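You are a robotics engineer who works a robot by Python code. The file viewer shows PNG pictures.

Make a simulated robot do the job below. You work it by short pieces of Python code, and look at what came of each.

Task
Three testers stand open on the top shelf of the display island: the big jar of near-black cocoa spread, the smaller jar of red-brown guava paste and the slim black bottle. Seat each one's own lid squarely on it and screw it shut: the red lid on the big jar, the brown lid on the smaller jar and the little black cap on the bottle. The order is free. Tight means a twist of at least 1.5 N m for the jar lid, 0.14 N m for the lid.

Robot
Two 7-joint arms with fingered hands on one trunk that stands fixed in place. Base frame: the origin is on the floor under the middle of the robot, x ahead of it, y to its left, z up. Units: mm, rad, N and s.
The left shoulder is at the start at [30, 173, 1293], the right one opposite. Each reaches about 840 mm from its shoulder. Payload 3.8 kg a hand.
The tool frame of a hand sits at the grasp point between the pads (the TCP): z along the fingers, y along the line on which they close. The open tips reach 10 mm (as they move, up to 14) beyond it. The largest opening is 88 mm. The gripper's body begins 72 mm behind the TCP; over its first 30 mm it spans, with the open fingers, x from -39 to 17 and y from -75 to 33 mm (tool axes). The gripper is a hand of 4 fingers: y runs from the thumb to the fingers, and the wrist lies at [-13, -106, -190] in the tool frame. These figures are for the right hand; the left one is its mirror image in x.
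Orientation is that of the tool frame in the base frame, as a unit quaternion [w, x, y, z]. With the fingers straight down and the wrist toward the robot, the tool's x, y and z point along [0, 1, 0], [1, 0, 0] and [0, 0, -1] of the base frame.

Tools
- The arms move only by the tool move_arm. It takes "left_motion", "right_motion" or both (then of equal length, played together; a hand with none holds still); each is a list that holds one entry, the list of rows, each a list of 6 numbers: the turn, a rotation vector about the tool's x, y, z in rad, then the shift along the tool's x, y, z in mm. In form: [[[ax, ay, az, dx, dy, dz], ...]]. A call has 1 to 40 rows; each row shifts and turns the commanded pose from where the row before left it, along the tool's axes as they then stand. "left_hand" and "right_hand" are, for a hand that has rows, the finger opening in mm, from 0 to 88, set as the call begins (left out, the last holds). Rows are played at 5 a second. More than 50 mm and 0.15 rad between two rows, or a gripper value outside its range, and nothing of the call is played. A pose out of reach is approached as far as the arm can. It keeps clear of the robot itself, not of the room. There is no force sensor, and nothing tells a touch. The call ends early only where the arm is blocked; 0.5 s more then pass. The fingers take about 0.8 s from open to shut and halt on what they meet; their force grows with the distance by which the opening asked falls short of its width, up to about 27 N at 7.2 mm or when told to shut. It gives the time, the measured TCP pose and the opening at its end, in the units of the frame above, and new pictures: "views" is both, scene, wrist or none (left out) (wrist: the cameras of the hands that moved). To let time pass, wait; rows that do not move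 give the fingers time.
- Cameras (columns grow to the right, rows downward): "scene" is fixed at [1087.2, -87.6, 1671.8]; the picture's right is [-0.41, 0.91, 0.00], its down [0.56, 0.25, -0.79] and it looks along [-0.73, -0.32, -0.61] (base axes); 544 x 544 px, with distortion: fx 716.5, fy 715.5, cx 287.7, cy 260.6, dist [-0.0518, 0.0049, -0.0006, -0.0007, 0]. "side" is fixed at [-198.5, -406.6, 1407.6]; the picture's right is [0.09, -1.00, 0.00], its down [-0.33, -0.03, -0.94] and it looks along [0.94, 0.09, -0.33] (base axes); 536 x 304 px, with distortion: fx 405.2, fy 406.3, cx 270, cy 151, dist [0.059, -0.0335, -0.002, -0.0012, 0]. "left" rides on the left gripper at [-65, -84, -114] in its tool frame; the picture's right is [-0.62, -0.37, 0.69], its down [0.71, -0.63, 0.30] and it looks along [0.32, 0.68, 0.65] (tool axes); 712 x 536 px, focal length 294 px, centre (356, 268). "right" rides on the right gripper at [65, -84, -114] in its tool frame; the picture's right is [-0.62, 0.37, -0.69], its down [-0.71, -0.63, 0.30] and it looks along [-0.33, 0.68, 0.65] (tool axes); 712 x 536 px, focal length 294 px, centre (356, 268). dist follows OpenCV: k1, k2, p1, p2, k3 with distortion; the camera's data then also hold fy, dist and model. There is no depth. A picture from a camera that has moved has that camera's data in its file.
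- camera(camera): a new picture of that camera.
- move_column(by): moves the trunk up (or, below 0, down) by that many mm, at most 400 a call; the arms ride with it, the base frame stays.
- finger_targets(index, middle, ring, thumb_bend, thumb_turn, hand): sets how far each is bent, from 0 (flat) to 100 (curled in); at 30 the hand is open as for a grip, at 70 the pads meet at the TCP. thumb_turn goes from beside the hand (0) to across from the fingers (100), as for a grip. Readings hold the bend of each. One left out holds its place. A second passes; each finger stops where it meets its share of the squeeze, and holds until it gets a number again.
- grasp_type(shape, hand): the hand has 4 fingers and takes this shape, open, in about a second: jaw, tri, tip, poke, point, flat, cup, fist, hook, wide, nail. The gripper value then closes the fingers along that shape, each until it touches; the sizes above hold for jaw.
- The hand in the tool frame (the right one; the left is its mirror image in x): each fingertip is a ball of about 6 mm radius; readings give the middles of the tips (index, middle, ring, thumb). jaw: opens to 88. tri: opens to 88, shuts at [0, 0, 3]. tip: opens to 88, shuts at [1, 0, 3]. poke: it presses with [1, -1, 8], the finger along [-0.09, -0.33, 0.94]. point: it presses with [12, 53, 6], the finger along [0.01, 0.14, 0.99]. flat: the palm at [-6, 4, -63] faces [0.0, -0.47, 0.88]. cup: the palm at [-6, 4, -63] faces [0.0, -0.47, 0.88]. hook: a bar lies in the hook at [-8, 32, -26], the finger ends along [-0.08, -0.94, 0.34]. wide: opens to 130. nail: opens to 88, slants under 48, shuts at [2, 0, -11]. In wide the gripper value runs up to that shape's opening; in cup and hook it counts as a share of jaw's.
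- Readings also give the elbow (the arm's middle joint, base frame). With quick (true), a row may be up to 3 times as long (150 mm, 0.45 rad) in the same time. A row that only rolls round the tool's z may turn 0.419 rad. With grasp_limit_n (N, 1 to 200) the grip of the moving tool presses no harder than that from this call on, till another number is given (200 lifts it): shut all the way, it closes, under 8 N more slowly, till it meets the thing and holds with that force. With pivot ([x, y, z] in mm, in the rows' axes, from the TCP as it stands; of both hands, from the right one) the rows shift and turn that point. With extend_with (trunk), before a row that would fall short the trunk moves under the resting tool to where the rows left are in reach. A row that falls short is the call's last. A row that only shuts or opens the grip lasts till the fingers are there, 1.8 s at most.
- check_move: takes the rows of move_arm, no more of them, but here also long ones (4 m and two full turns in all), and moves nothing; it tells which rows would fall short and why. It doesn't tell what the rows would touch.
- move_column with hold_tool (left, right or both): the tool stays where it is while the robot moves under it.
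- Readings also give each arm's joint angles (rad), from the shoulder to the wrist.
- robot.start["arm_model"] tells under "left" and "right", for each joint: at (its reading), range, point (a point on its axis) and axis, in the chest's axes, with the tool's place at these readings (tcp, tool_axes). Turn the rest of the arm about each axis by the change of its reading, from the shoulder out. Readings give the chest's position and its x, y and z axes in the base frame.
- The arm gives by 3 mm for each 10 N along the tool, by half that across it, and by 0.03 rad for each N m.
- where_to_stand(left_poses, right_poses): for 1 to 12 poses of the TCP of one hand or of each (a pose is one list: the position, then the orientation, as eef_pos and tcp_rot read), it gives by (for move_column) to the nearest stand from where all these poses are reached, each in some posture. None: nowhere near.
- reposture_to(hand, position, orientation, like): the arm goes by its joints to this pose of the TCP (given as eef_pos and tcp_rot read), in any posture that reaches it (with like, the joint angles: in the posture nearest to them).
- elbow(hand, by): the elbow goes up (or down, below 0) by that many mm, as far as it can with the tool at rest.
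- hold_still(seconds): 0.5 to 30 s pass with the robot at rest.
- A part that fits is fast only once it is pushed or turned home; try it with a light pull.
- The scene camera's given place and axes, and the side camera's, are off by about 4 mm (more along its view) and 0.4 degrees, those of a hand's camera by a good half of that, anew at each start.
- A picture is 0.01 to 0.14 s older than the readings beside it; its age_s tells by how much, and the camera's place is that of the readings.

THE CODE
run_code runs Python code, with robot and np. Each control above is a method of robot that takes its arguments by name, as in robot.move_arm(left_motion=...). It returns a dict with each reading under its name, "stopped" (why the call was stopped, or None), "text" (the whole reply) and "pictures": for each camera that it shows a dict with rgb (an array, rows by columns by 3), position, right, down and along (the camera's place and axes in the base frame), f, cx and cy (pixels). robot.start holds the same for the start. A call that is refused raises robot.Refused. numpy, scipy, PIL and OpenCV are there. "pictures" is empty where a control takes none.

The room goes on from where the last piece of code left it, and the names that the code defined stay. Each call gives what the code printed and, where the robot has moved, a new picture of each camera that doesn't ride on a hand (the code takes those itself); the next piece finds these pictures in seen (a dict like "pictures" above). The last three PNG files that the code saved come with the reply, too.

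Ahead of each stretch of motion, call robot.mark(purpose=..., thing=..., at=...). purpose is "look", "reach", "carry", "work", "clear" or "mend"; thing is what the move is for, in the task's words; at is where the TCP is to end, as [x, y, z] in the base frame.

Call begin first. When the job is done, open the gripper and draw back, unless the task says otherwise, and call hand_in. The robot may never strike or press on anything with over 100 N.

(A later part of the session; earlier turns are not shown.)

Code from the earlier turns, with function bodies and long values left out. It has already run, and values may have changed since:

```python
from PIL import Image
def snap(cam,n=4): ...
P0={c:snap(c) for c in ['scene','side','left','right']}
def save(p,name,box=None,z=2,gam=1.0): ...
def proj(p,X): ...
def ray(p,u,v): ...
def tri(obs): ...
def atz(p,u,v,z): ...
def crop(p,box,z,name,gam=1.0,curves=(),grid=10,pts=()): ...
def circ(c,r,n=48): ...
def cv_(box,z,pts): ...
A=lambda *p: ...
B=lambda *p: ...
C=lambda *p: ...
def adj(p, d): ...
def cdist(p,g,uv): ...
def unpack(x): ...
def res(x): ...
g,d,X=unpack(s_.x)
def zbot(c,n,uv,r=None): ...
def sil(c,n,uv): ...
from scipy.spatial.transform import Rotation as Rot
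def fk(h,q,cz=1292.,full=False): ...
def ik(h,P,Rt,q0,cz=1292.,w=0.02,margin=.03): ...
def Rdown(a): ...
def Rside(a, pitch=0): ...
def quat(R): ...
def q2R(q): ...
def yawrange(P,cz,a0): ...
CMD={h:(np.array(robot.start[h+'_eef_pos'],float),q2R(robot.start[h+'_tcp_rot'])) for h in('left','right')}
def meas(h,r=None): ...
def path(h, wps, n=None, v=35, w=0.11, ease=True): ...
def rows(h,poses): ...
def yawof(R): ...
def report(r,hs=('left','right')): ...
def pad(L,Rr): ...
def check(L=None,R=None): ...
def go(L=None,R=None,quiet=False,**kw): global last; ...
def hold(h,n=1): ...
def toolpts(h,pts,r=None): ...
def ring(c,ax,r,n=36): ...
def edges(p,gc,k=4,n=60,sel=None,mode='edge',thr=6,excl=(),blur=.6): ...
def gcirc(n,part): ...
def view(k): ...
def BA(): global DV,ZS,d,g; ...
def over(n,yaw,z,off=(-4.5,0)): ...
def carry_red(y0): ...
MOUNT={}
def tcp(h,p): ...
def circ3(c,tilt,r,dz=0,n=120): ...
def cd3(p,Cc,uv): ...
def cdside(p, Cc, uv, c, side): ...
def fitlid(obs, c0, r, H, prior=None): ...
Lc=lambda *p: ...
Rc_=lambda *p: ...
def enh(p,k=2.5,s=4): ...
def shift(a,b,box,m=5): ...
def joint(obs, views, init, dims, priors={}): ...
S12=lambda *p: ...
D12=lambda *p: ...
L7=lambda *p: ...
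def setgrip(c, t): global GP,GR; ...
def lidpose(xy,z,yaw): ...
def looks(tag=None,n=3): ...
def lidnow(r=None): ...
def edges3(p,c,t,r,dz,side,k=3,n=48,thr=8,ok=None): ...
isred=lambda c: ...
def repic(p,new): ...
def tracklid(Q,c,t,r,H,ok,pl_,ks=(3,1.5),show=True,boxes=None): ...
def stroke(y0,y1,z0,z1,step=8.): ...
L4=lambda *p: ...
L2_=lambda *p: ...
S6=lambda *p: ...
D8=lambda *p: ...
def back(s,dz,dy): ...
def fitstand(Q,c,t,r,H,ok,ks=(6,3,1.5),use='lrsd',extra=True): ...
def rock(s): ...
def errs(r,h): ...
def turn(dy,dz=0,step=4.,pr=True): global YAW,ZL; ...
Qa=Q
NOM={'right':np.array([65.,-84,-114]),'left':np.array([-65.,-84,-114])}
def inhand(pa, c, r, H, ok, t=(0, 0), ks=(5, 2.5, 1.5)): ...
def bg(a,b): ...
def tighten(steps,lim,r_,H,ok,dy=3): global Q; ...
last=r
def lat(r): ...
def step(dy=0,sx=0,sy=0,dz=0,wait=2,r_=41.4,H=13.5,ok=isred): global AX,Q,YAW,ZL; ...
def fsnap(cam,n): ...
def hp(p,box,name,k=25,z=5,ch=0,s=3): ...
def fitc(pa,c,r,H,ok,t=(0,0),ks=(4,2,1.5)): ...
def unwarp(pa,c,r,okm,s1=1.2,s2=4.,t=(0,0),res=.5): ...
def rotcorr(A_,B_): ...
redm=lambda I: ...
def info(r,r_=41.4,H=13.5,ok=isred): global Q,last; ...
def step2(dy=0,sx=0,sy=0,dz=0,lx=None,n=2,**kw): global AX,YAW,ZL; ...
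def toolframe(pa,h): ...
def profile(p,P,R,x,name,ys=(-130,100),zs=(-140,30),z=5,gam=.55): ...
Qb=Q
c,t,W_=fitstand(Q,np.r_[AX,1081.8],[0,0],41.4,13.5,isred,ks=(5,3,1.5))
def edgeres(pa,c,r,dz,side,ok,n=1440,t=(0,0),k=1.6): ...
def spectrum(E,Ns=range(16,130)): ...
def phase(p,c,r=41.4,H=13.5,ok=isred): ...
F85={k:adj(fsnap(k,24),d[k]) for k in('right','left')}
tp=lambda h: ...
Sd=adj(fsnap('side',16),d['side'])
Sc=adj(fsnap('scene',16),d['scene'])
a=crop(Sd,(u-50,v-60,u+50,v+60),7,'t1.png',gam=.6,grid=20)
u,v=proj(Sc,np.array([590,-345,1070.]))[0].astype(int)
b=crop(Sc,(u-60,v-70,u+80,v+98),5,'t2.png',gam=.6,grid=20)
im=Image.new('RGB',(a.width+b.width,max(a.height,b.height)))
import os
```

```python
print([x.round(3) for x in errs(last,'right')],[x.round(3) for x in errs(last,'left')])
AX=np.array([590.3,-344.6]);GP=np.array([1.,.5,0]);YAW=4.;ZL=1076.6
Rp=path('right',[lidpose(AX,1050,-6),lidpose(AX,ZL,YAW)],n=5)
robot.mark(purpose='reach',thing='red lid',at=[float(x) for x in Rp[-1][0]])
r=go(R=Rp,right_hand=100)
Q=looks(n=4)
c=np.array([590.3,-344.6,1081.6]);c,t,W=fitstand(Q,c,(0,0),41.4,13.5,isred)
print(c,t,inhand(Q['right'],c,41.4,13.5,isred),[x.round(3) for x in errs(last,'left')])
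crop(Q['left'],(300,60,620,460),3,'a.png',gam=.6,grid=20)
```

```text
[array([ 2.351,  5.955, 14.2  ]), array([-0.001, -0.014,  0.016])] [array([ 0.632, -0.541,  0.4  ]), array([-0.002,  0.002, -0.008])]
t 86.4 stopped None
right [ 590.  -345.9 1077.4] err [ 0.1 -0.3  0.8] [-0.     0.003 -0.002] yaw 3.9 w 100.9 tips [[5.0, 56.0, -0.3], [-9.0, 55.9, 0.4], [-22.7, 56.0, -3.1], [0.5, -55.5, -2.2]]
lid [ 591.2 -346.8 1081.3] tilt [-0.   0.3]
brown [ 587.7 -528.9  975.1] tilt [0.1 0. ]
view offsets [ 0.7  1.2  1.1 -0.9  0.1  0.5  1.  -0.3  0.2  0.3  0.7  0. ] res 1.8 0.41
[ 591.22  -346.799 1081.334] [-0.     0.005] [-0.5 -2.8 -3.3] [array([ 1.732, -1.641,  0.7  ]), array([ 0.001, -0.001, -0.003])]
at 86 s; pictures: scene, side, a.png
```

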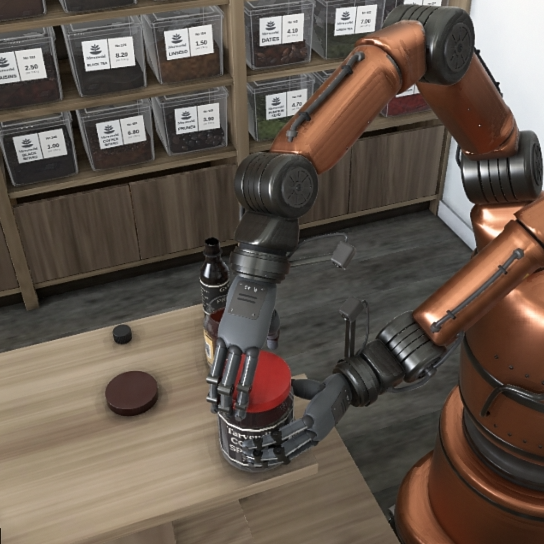

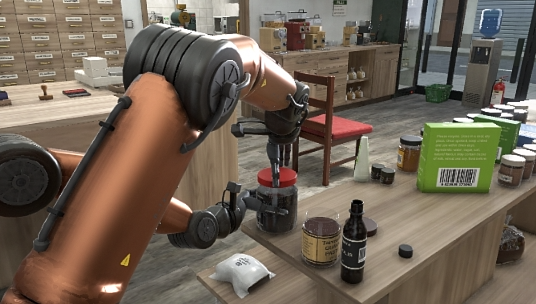

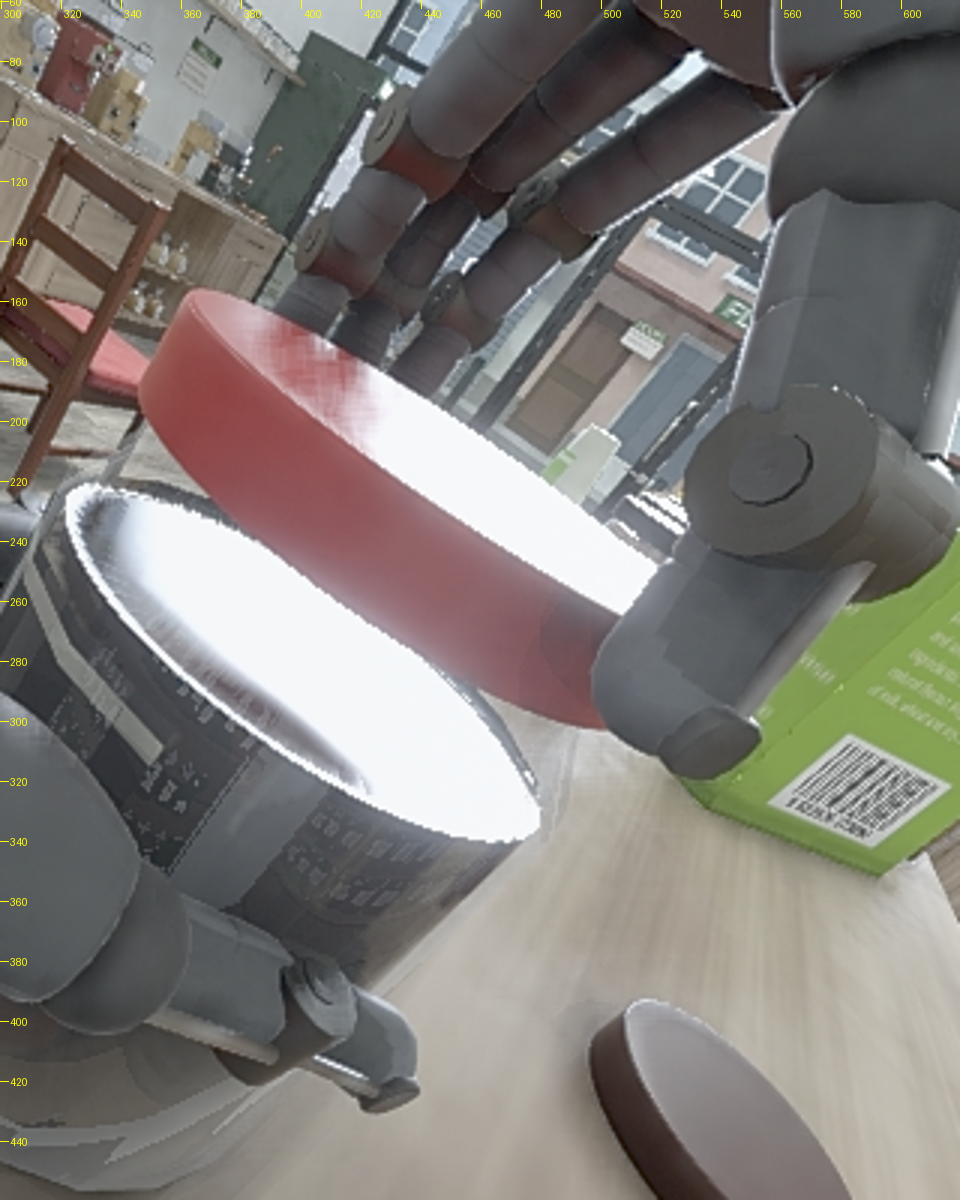

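```python
AX=np.array([590.4,-346.6]);GP=np.array([1.5,.5,0]);ZL=1075.5
Rp=path('right',[lidpose(AX,ZL,YAW)],n=1);Rp=Rp*8
robot.mark(purpose='reach',thing='red lid',at=[float(x) for x in Rp[-1][0]])
r=go(R=Rp,right_hand=68)
print(r['right_bend'],[x.round(3) for x in errs(last,'left')])
G0={k:adj(fsnap(k,24),d[k]) for k in('right','left')}
print(inhand(G0['right'],c,41.4,13.5,isred),phase(G0['right'],c))
print(robot.camera(camera='right').keys())
crop(G0['left'],(300,60,620,460),3,'a.png',gam=.6,grid=20)
crop(G0['right'],(200,190,520,470),3,'b.png',gam=.6,grid=20)
```

```text
t 88.1 stopped None
right [ 591.5 -348.3 1077.2] err [ 1.5 -0.2  1.7] [ 0.001  0.007 -0.003] yaw 3.8 w 75.5 tips [[4.9, 43.0, 2.8], [-9.8, 43.8, 3.7], [-23.5, 38.4, 0.3], [-0.1, -46.0, 2.6]]
[36.0, 36.0, 41.0, 35.0, 98.0] [array([ 1.932, -1.641,  0.6  ]), array([-0.001,  0.001, -0.003])]
[ 2.1 -2.4 -3.4] (array([ 590. , -346. , 1081.2]), [(44, np.float64(0.024)), (26, np.float64(0.022)), (23, np.float64(0.021)), (16, np.float64(0.021))], np.float64(-0.89), [442, 371])
dict_keys(['stopped', 'text', 'taken', 'pictures'])
at 88 s; pictures: scene, side, a.png, b.png
```

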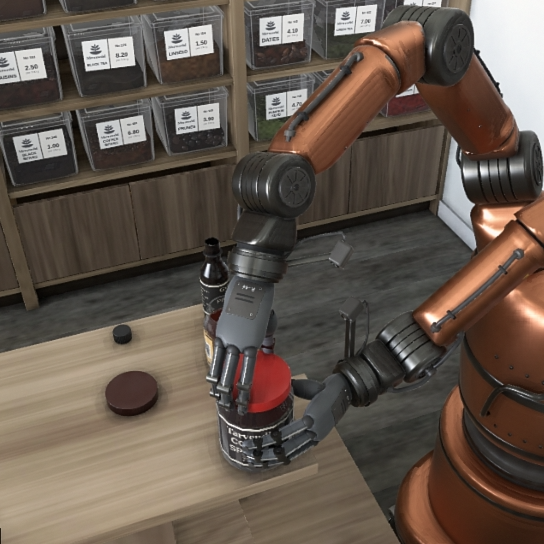

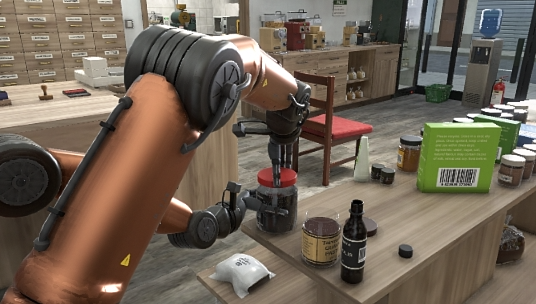

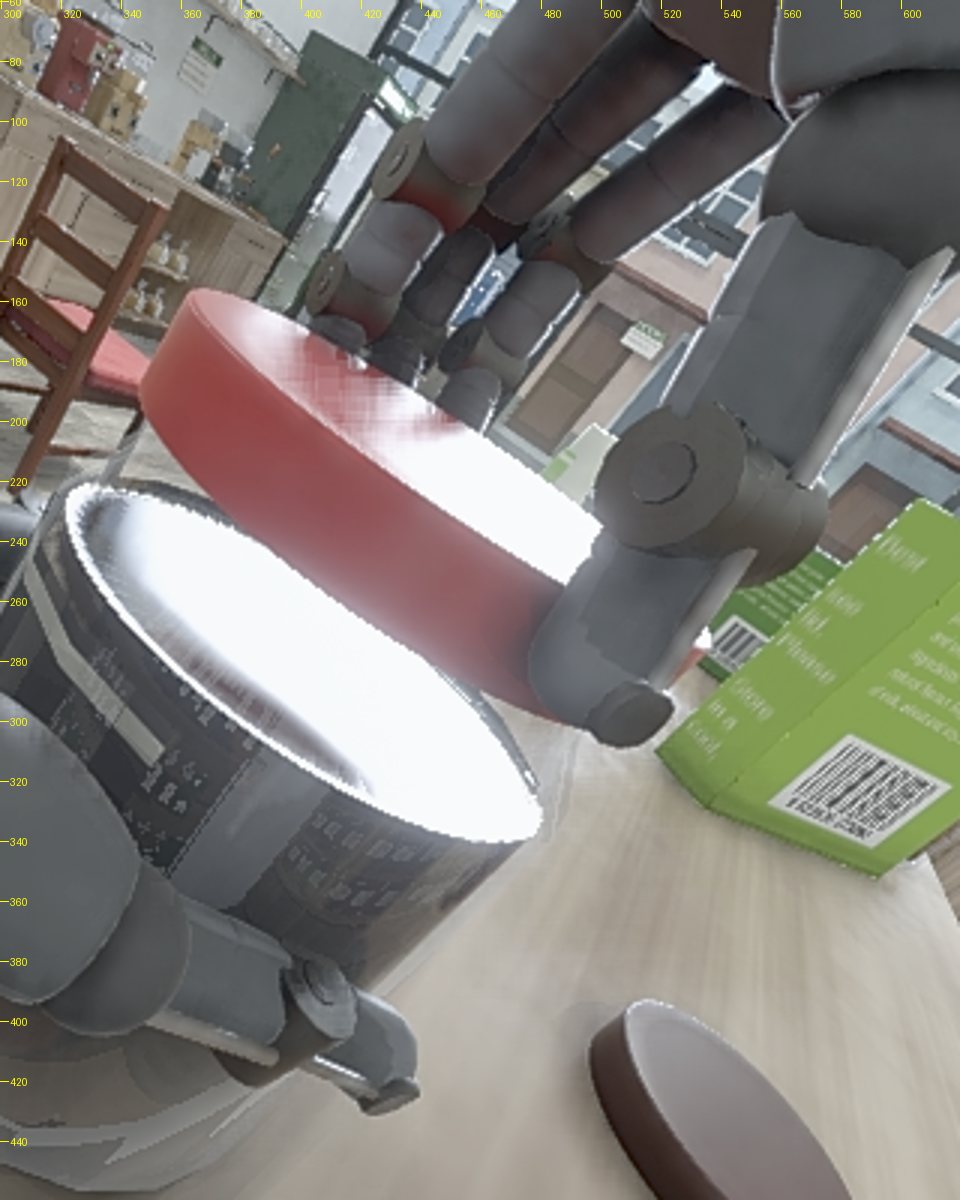

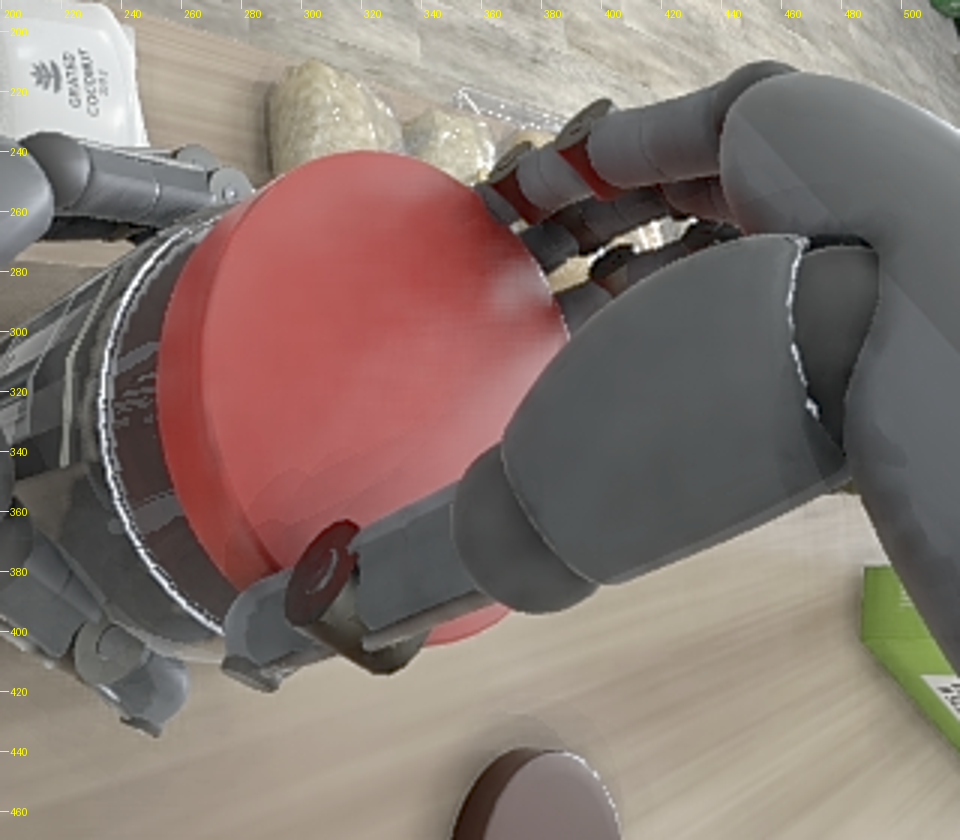

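```python
robot.mark(purpose='work',thing='red lid',at=[float(x) for x in CMD['right'][0]])
r=go(R=hold('right',6),right_hand=52)
print(r['right_bend'],[x.round(3) for x in errs(last,'left')])
G0={k:adj(fsnap(k,24),d[k]) for k in('right','left')}
print(inhand(G0['right'],c,41.4,13.5,isred),phase(G0['right'],c))
x=robot.camera(camera='right');print(x['text'],x['taken'],{k:v for k,v in x['pictures']['right'].items() if k!='rgb'})
```

```text
t 89.6 stopped None
right [ 591.6 -348.3 1077.3] err [ 1.6 -0.2  1.8] [ 0.001  0.007 -0.003] yaw 3.8 w 76.2 tips [[4.9, 43.0, 2.8], [-9.2, 44.2, 3.1], [-23.5, 38.4, 0.3], [-0.1, -46.0, 2.6]]
[36.0, 36.0, 41.0, 34.0, 98.0] [array([ 1.832, -1.541,  0.6  ]), array([ 0.   , -0.   , -0.002])]
[ 2.2 -2.6 -3.4] (array([ 590. , -346. , 1081.2]), [(16, np.float64(0.02)), (39, np.float64(0.019)), (42, np.float64(0.019)), (22, np.float64(0.018))], np.float64(-0.55), [446, 369])
taken  {'position': array([ 505.2, -288.3, 1192.1]), 'right': array([ 0.413, -0.594,  0.69 ]), 'down': array([-0.584, -0.754, -0.3  ]), 'along': array([ 0.699, -0.279, -0.658]), 'f': 293.5, 'cx': 356.0, 'cy': 268.0, 'age_s': 0.02}
at 90 s; pictures: scene, side
```

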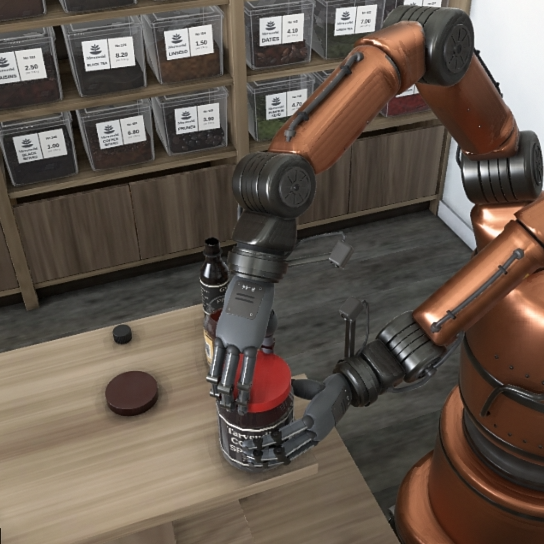

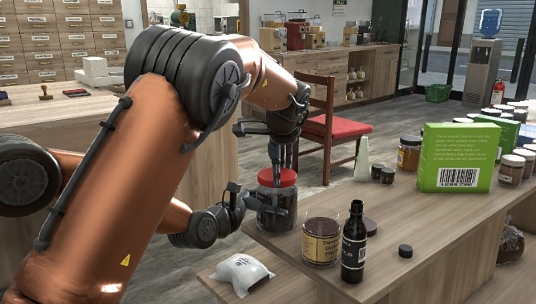

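```python
def roll(a,n):
    P,R=CMD['right'];return [(P,R@Rot.from_rotvec([0,0,a*(i+1)/n]).as_matrix()) for i in range(n)]
def campose(h):
    p=robot.camera(camera=h)['pictures'][h];Rc=np.c_[p['right'],p['down'],p['along']];R=Rot.from_matrix(Rc@MOUNT[h][1].T).as_matrix();P=p['position']-R@NOM[h]
    return (P-CMD[h][0]).round(1),Rot.from_matrix(R@CMD[h][1].T).as_rotvec().round(3)
robot.mark(purpose='work',thing='red lid',at=[float(x) for x in CMD['right'][0]])
t0=last['time']
r=go(R=roll(.38,2));YAW-=np.degrees(.38)
print(r['right_bend'],'left',[x.round(3) for x in errs(last,'left')],r['left_fingertips'])
for i in range(8): print(campose('right'),campose('left'))
G1={k:adj(fsnap(k,24),d[k]) for k in('right','left')}
print(inhand(G1['right'],c,41.4,13.5,isred),phase(G1['right'],c),bg(G0,G1))
crop(G1['left'],(300,60,620,460),3,'a.png',gam=.6,grid=20)
crop(G1['right'],(200,190,520,470),3,'b.png',gam=.6,grid=20)
```

```text
t 90.5 stopped None
right [ 590.9 -345.1 1077.6] err [0.9 3.  2.1] [0.    0.003 0.032] yaw -15.9 w 77.0 tips [[9.0, 41.2, 4.0], [-6.8, 44.0, 2.4], [-22.4, 41.2, -0.1], [-14.1, -44.5, 1.0]]
[38.0, 35.0, 39.0, 33.0, 100.0] left [array([ 0.232, -3.841,  1.6  ]), array([-0.003,  0.004, -0.028])] [[-5.2, 47.8, 1.3], [9.0, 47.4, 4.4], [22.9, 48.0, 0.2], [0.4, -49.3, 1.4]]
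(array([2.6, 2.9, 2. ]), array([-0.003,  0.002,  0.032])) (array([ 2. , -2.2,  0.3]), array([-0.003,  0.003, -0.027]))
(array([2.6, 2.9, 2. ]), array([-0.003,  0.002,  0.032])) (array([ 2. , -2.2,  0.3]), array([-0.003,  0.003, -0.027]))
(array([2.6, 2.9, 2. ]), array([-0.003,  0.002,  0.032])) (array([ 2. , -2.2,  0.3]), array([-0.003,  0.003, -0.027]))
(array([2.6, 2.9, 2. ]), array([-0.003,  0.002,  0.032])) (array([ 2. , -2.2,  0.3]), array([-0.003,  0.003, -0.027]))
(array([2.6, 2.9, 2. ]), array([-0.003,  0.002,  0.032])) (array([ 2. , -2.2,  0.3]), array([-0.003,  0.003, -0.027]))
(array([2.6, 2.9, 2. ]), array([-0.003,  0.002,  0.032])) (array([ 2. , -2.2,  0.3]), array([-0.003,  0.003, -0.027]))
(array([2.6, 2.9, 2. ]), array([-0.003,  0.002,  0.032])) (array([ 2. , -2.2,  0.3]), array([-0.003,  0.003, -0.027]))
(array([2.6, 2.9, 2. ]), array([-0.003,  0.002,  0.032])) (array([ 2. , -2.2,  0.3]), array([-0.003,  0.003, -0.027]))
[-2.8 -2.9 -3.5] (array([ 589.1, -347.1, 1081. ]), [(48, np.float64(0.032)), (30, np.float64(0.026)), (27, np.float64(0.023)), (23, np.float64(0.022))], np.float64(2.35), [262, 455]) [-9.875 -7.375]
at 90 s; pictures: scene, side, a.png, b.png
```

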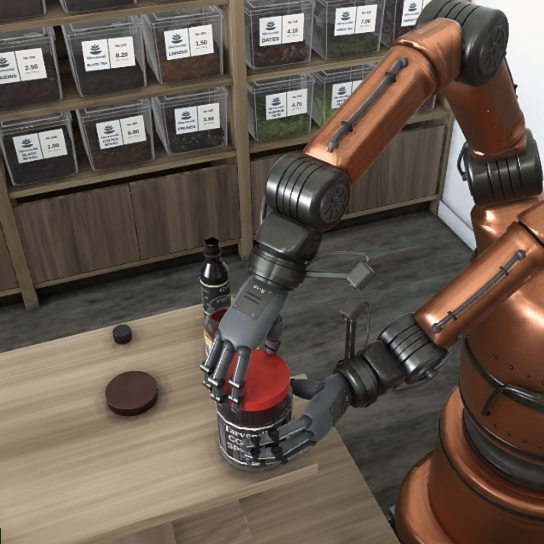

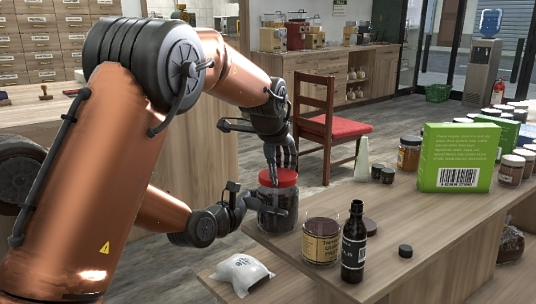

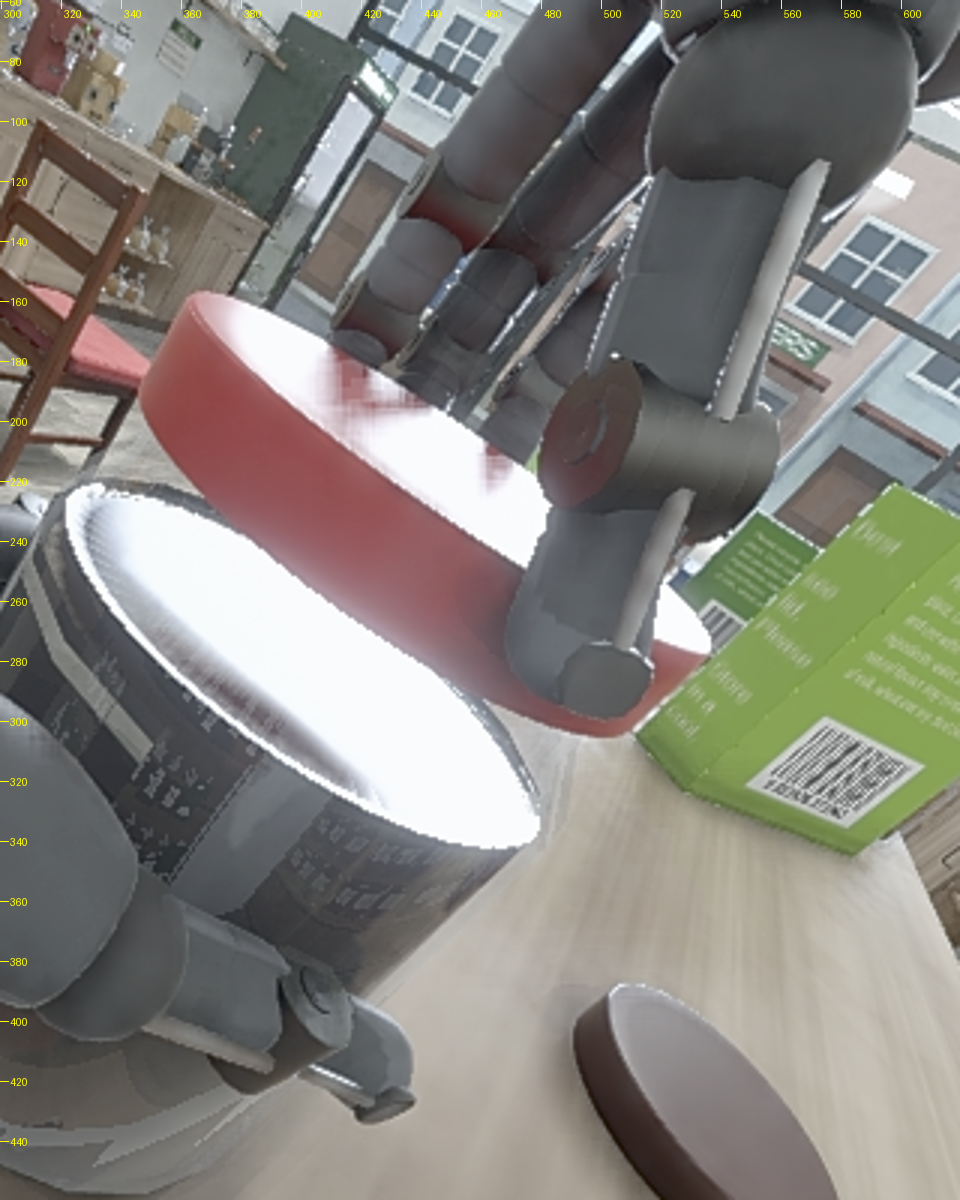

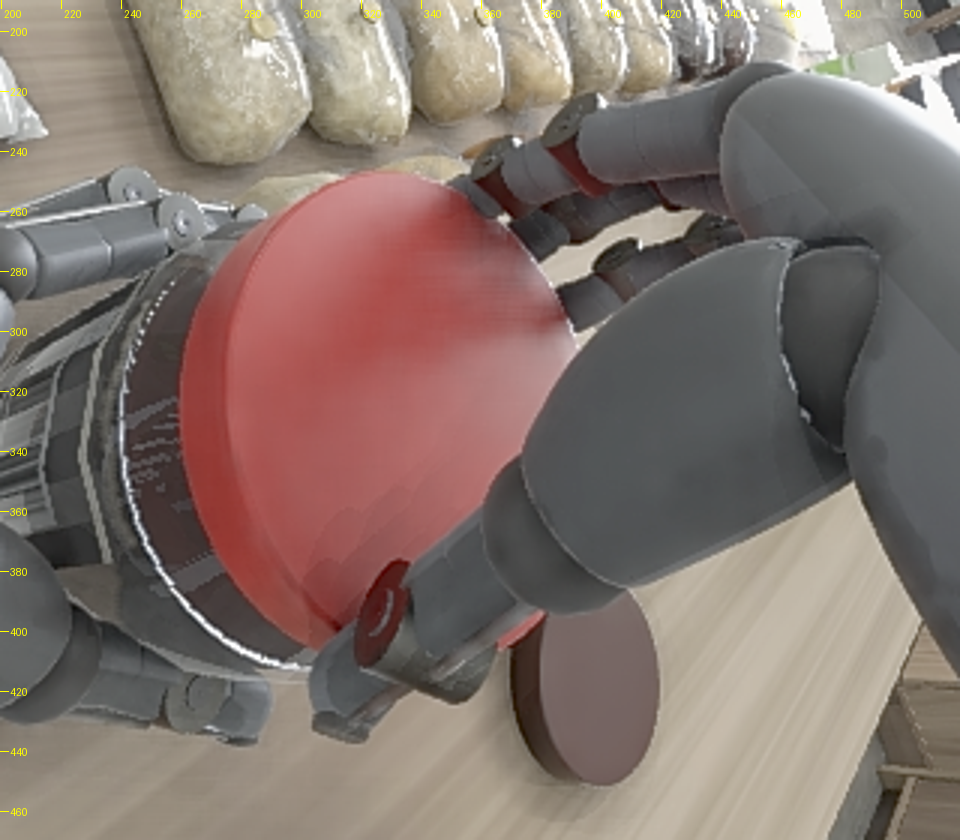

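```python
def tw(a,n=1,sx=0,sy=0,dz=0,pics=True):
    global YAW,G1
    P,R=CMD['right'];Rp=[(P+(R@np.array([sx,sy,0])+[0,0,dz])*(i+1)/n,R@Rot.from_rotvec([0,0,a*(i+1)/n]).as_matrix()) for i in range(n)]
    r=go(R=Rp);YAW-=np.degrees(a)
    print(r['right_bend'],'left',[x.round(3) for x in errs(last,'left')],r['left_fingertips'])
    print('cam',campose('right'),campose('left'))
    if pics:
        G1={k:adj(fsnap(k,24),d[k]) for k in('right','left')}
        print(inhand(G1['right'],c,41.4,13.5,isred),phase(G1['right'],c),'label',shift(G0['left'],G1['left'],(335,265,362,318),m=10))
GS=[G0,G1]
print('label',shift(G0['left'],G1['left'],(335,265,362,318),m=10))
tw(.145,1,sx=-1)
GS.append(G1)
crop(G1['left'],(300,60,620,460),3,'a.png',gam=.6,grid=20)
```

```text
label (array([-3.   , -1.125]), 0.97)
t 91.2 stopped None
right [ 590.5 -348.4 1077.8] err [0.8 0.7 2.3] [-0.     0.004  0.051] yaw -23.2 w 76.2 tips [[9.0, 42.1, 2.4], [-8.4, 43.1, 2.8], [-23.8, 36.0, 0.8], [-10.3, -46.5, 0.8]]
[37.0, 37.0, 42.0, 33.0, 100.0] left [array([-0.968, -3.641,  1.1  ]), array([-0.004,  0.007, -0.044])] [[-5.2, 47.8, 1.3], [9.0, 47.4, 4.4], [22.9, 48.0, 0.2], [3.3, -50.2, 0.9]]
cam (array([-0.2, -0.7,  2.7]), array([-0.003,  0.004,  0.048])) (array([-0. , -1.5,  1.2]), array([-0.005,  0.008, -0.043]))
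[ 1.6 -3.1 -2.3] (array([ 587.3, -347.1, 1080.5]), [(47, np.float64(0.029)), (16, np.float64(0.028)), (48, np.float64(0.026)), (22, np.float64(0.026))], np.float64(-1.9), [346, 444]) label (array([0.125, 3.125]), 0.96)
at 91 s; pictures: scene, side, a.png
```

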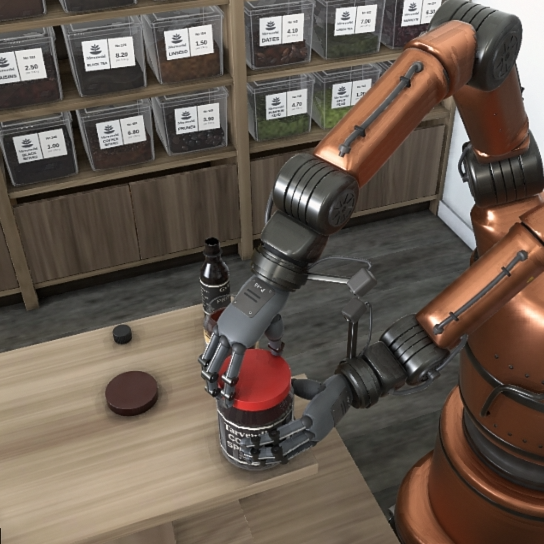

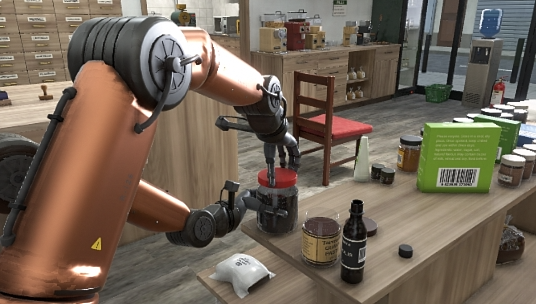

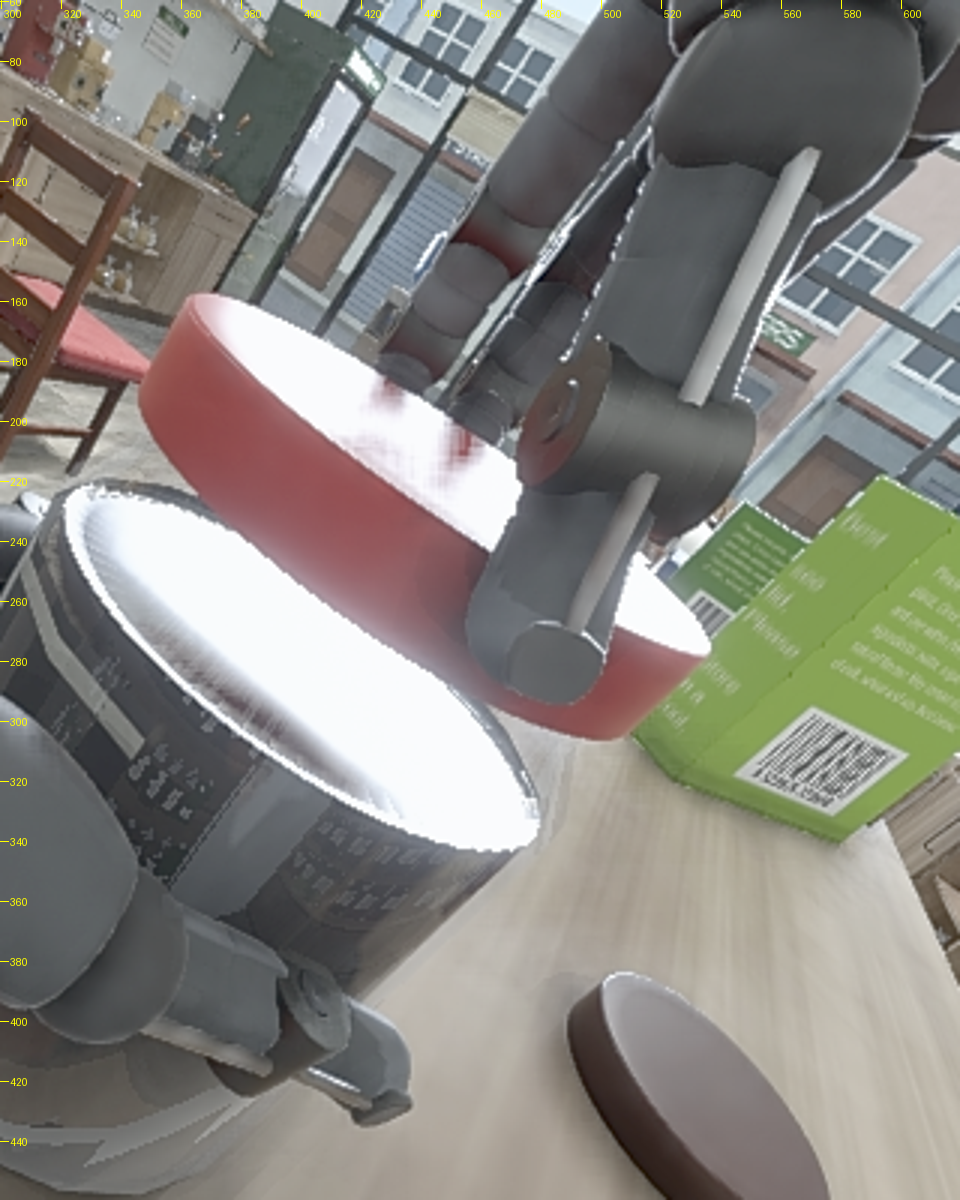

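```python
tw(.12,1,sx=0.5)
GS.append(G1)
print(G1['left']['rgb'].shape)
crop(G1['left'],(300,60,620,460),3,'a.png',gam=.6,grid=20)
```

```text
t 91.8 stopped None
right [ 590.7 -347.5 1079.1] err [0.8 1.1 3.6] [-0.002  0.008  0.056] yaw -29.7 w 76.1 tips [[7.4, 43.2, 2.5], [-9.2, 42.9, 3.4], [-23.9, 37.6, 1.2], [-11.0, -46.8, 0.8]]
[37.0, 37.0, 41.0, 33.0, 100.0] left [array([-0.868, -3.141,  1.1  ]), array([-0.003,  0.003, -0.048])] [[-5.2, 47.8, 1.3], [9.0, 47.4, 4.4], [23.1, 47.2, 0.9], [2.1, -50.6, 0.1]]
cam (array([0.7, 0.5, 2.2]), array([-0.003,  0.006,  0.056])) (array([-1. , -1.9, -0.2]), array([-0.004,  0.005, -0.049]))
[ 0.8 -3.3 -2.7] (array([ 588.1, -345.8, 1080.4]), [(16, np.float64(0.03)), (18, np.float64(0.029)), (17, np.float64(0.026)), (27, np.float64(0.024))], np.float64(0.4), [373, 444]) label (array([1.875, 4.875]), 0.95)
(536, 712, 3)
at 92 s; pictures: scene, side, a.png
```

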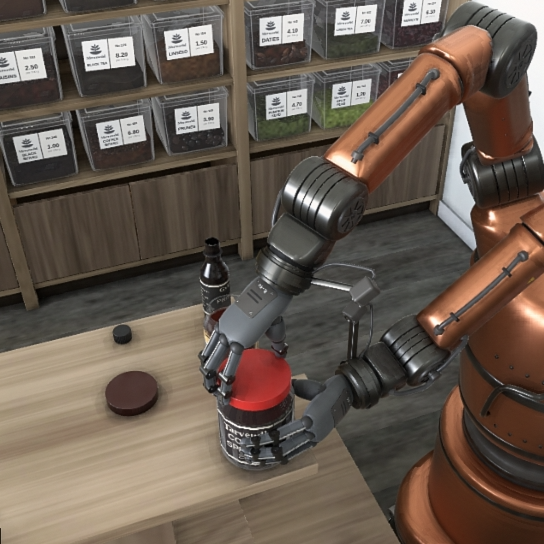

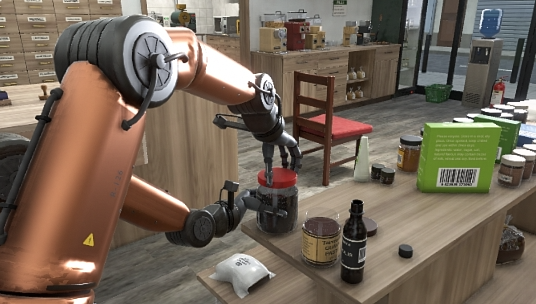

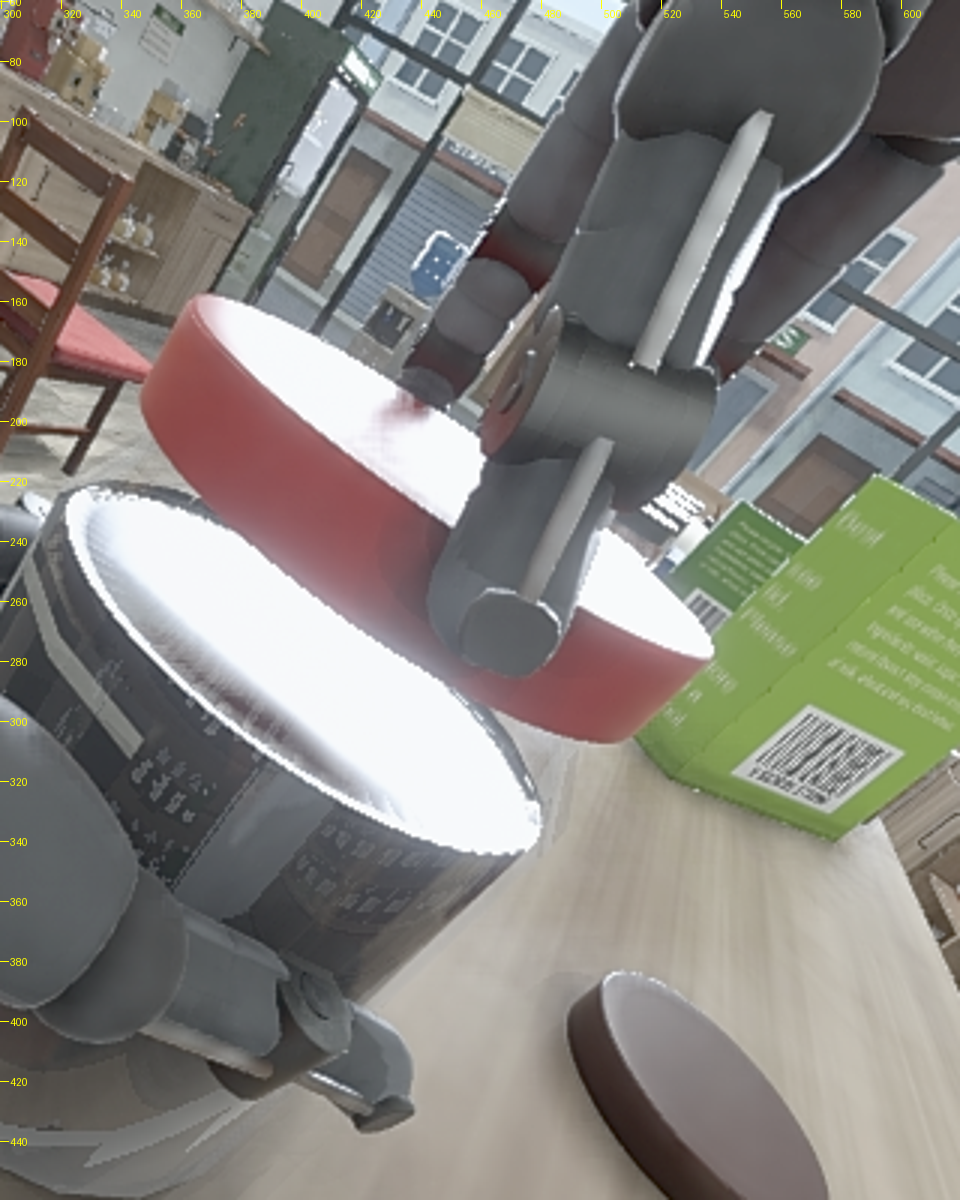

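```python
tw(.13,1,sx=0,dz=-1)
GS.append(G1)
crop(G1['left'],(300,60,620,460),3,'a.png',gam=.6,grid=20)
```

```text
t 92.4 stopped None
right [ 588.8 -352.1 1079.9] err [-1.1 -3.5  5.4] [-0.01   0.007  0.043] yaw -37.9 w 76.6 tips [[4.7, 45.1, 3.1], [-12.3, 44.2, 2.6], [-25.2, 39.1, -0.3], [-4.7, -44.3, 1.3]]
[35.0, 36.0, 41.0, 33.0, 100.0] left [array([-0.568,  2.859,  2.2  ]), array([-0.003,  0.004, -0.036])] [[-5.1, 45.7, 3.4], [9.8, 44.6, 3.8], [23.2, 45.7, 1.0], [1.1, -48.2, 1.4]]
cam (array([ 0.2, -4.4,  4.1]), array([-0.011,  0.007,  0.043])) (array([-0.8,  4.3,  1.8]), array([-0.004,  0.005, -0.036]))
[ 2.3 -1.5 -2. ] (array([ 590.1, -346.2, 1083. ]), [(16, np.float64(0.217)), (21, np.float64(0.148)), (19, np.float64(0.145)), (18, np.float64(0.141))], np.float64(1.08), [199, 0]) label (array([10.   , -1.875]), 0.88)
at 92 s; pictures: scene, side, a.png
```

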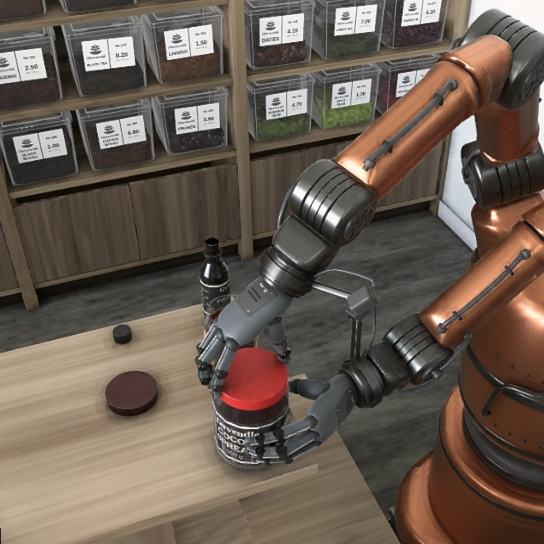

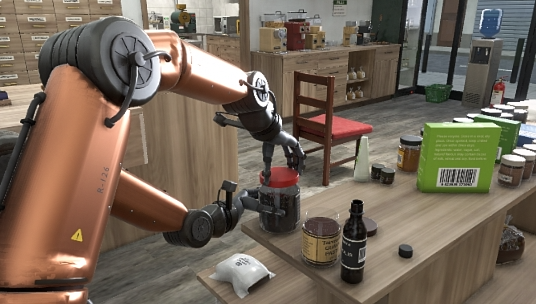

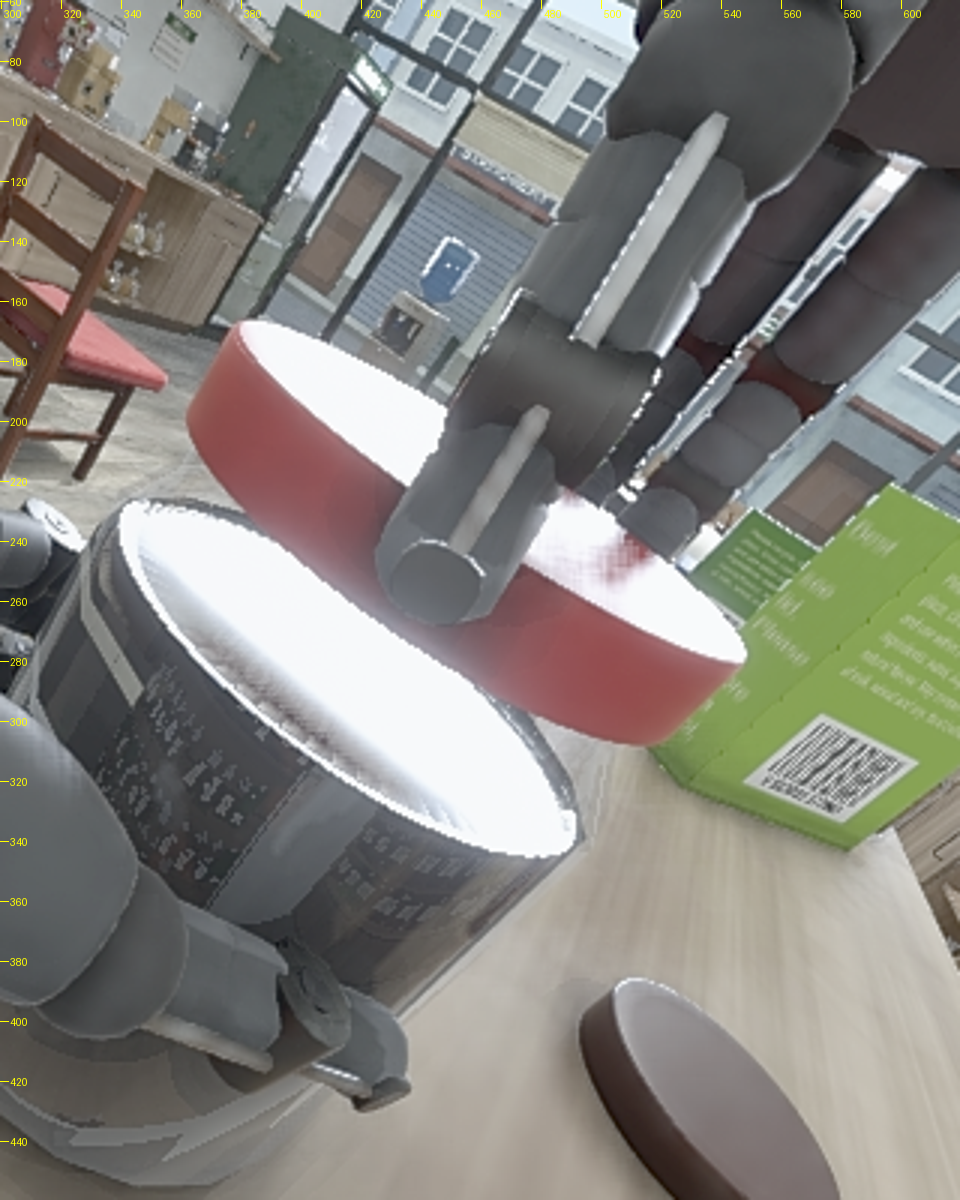

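```python
Q=looks(n=6)
c1,t1,W=fitstand(Q,np.array([585.,-355,1082]),(0.05,0),41.4,13.5,isred,ks=(9,6,3,1.5))
print(c1,t1,inhand(Q['right'],c1,41.4,13.5,isred,t=t1))
Sc1=adj(fsnap('scene',12),d['scene'])
box=(195,330,315,490)
ims=[crop(p,box,5,'t.png',gam=.6,grid=20) for p in (P0['scene'],Sc,Sc1)]
im=Image.new('RGB',(sum(i.width for i in ims),ims[0].height));x=0
for i in ims: im.paste(i,(x,0));x+=i.width
im.save('a.png')
crop(Q['right'],(160,170,520,470),3,'b.png',gam=.6,grid=20,curves=[circ3(c1,t1,41.4,0)])
crop(Q['left'],(230,100,600,500),3,'c.png',gam=.6,grid=20,curves=[circ3(c1,t1,41.4,0),circ3(c1,t1,44,-118)])
```

```text
lid [ 590.1 -350.4 1082.5] tilt [-1.4  0. ]
brown [ 587.7 -528.9  975.1] tilt [0.1 0. ]
view offsets [ 0.8  1.   1.9 -0.8  0.2  0.8  0.8 -0.1 -0.9  0.1  0.4  0. ] res 2.2 0.44
[ 590.124 -350.443 1082.493] [-0.024  0.   ] [ 2.1 -1.4 -2. ]
at 92 s; pictures: a.png, b.png, c.png
```

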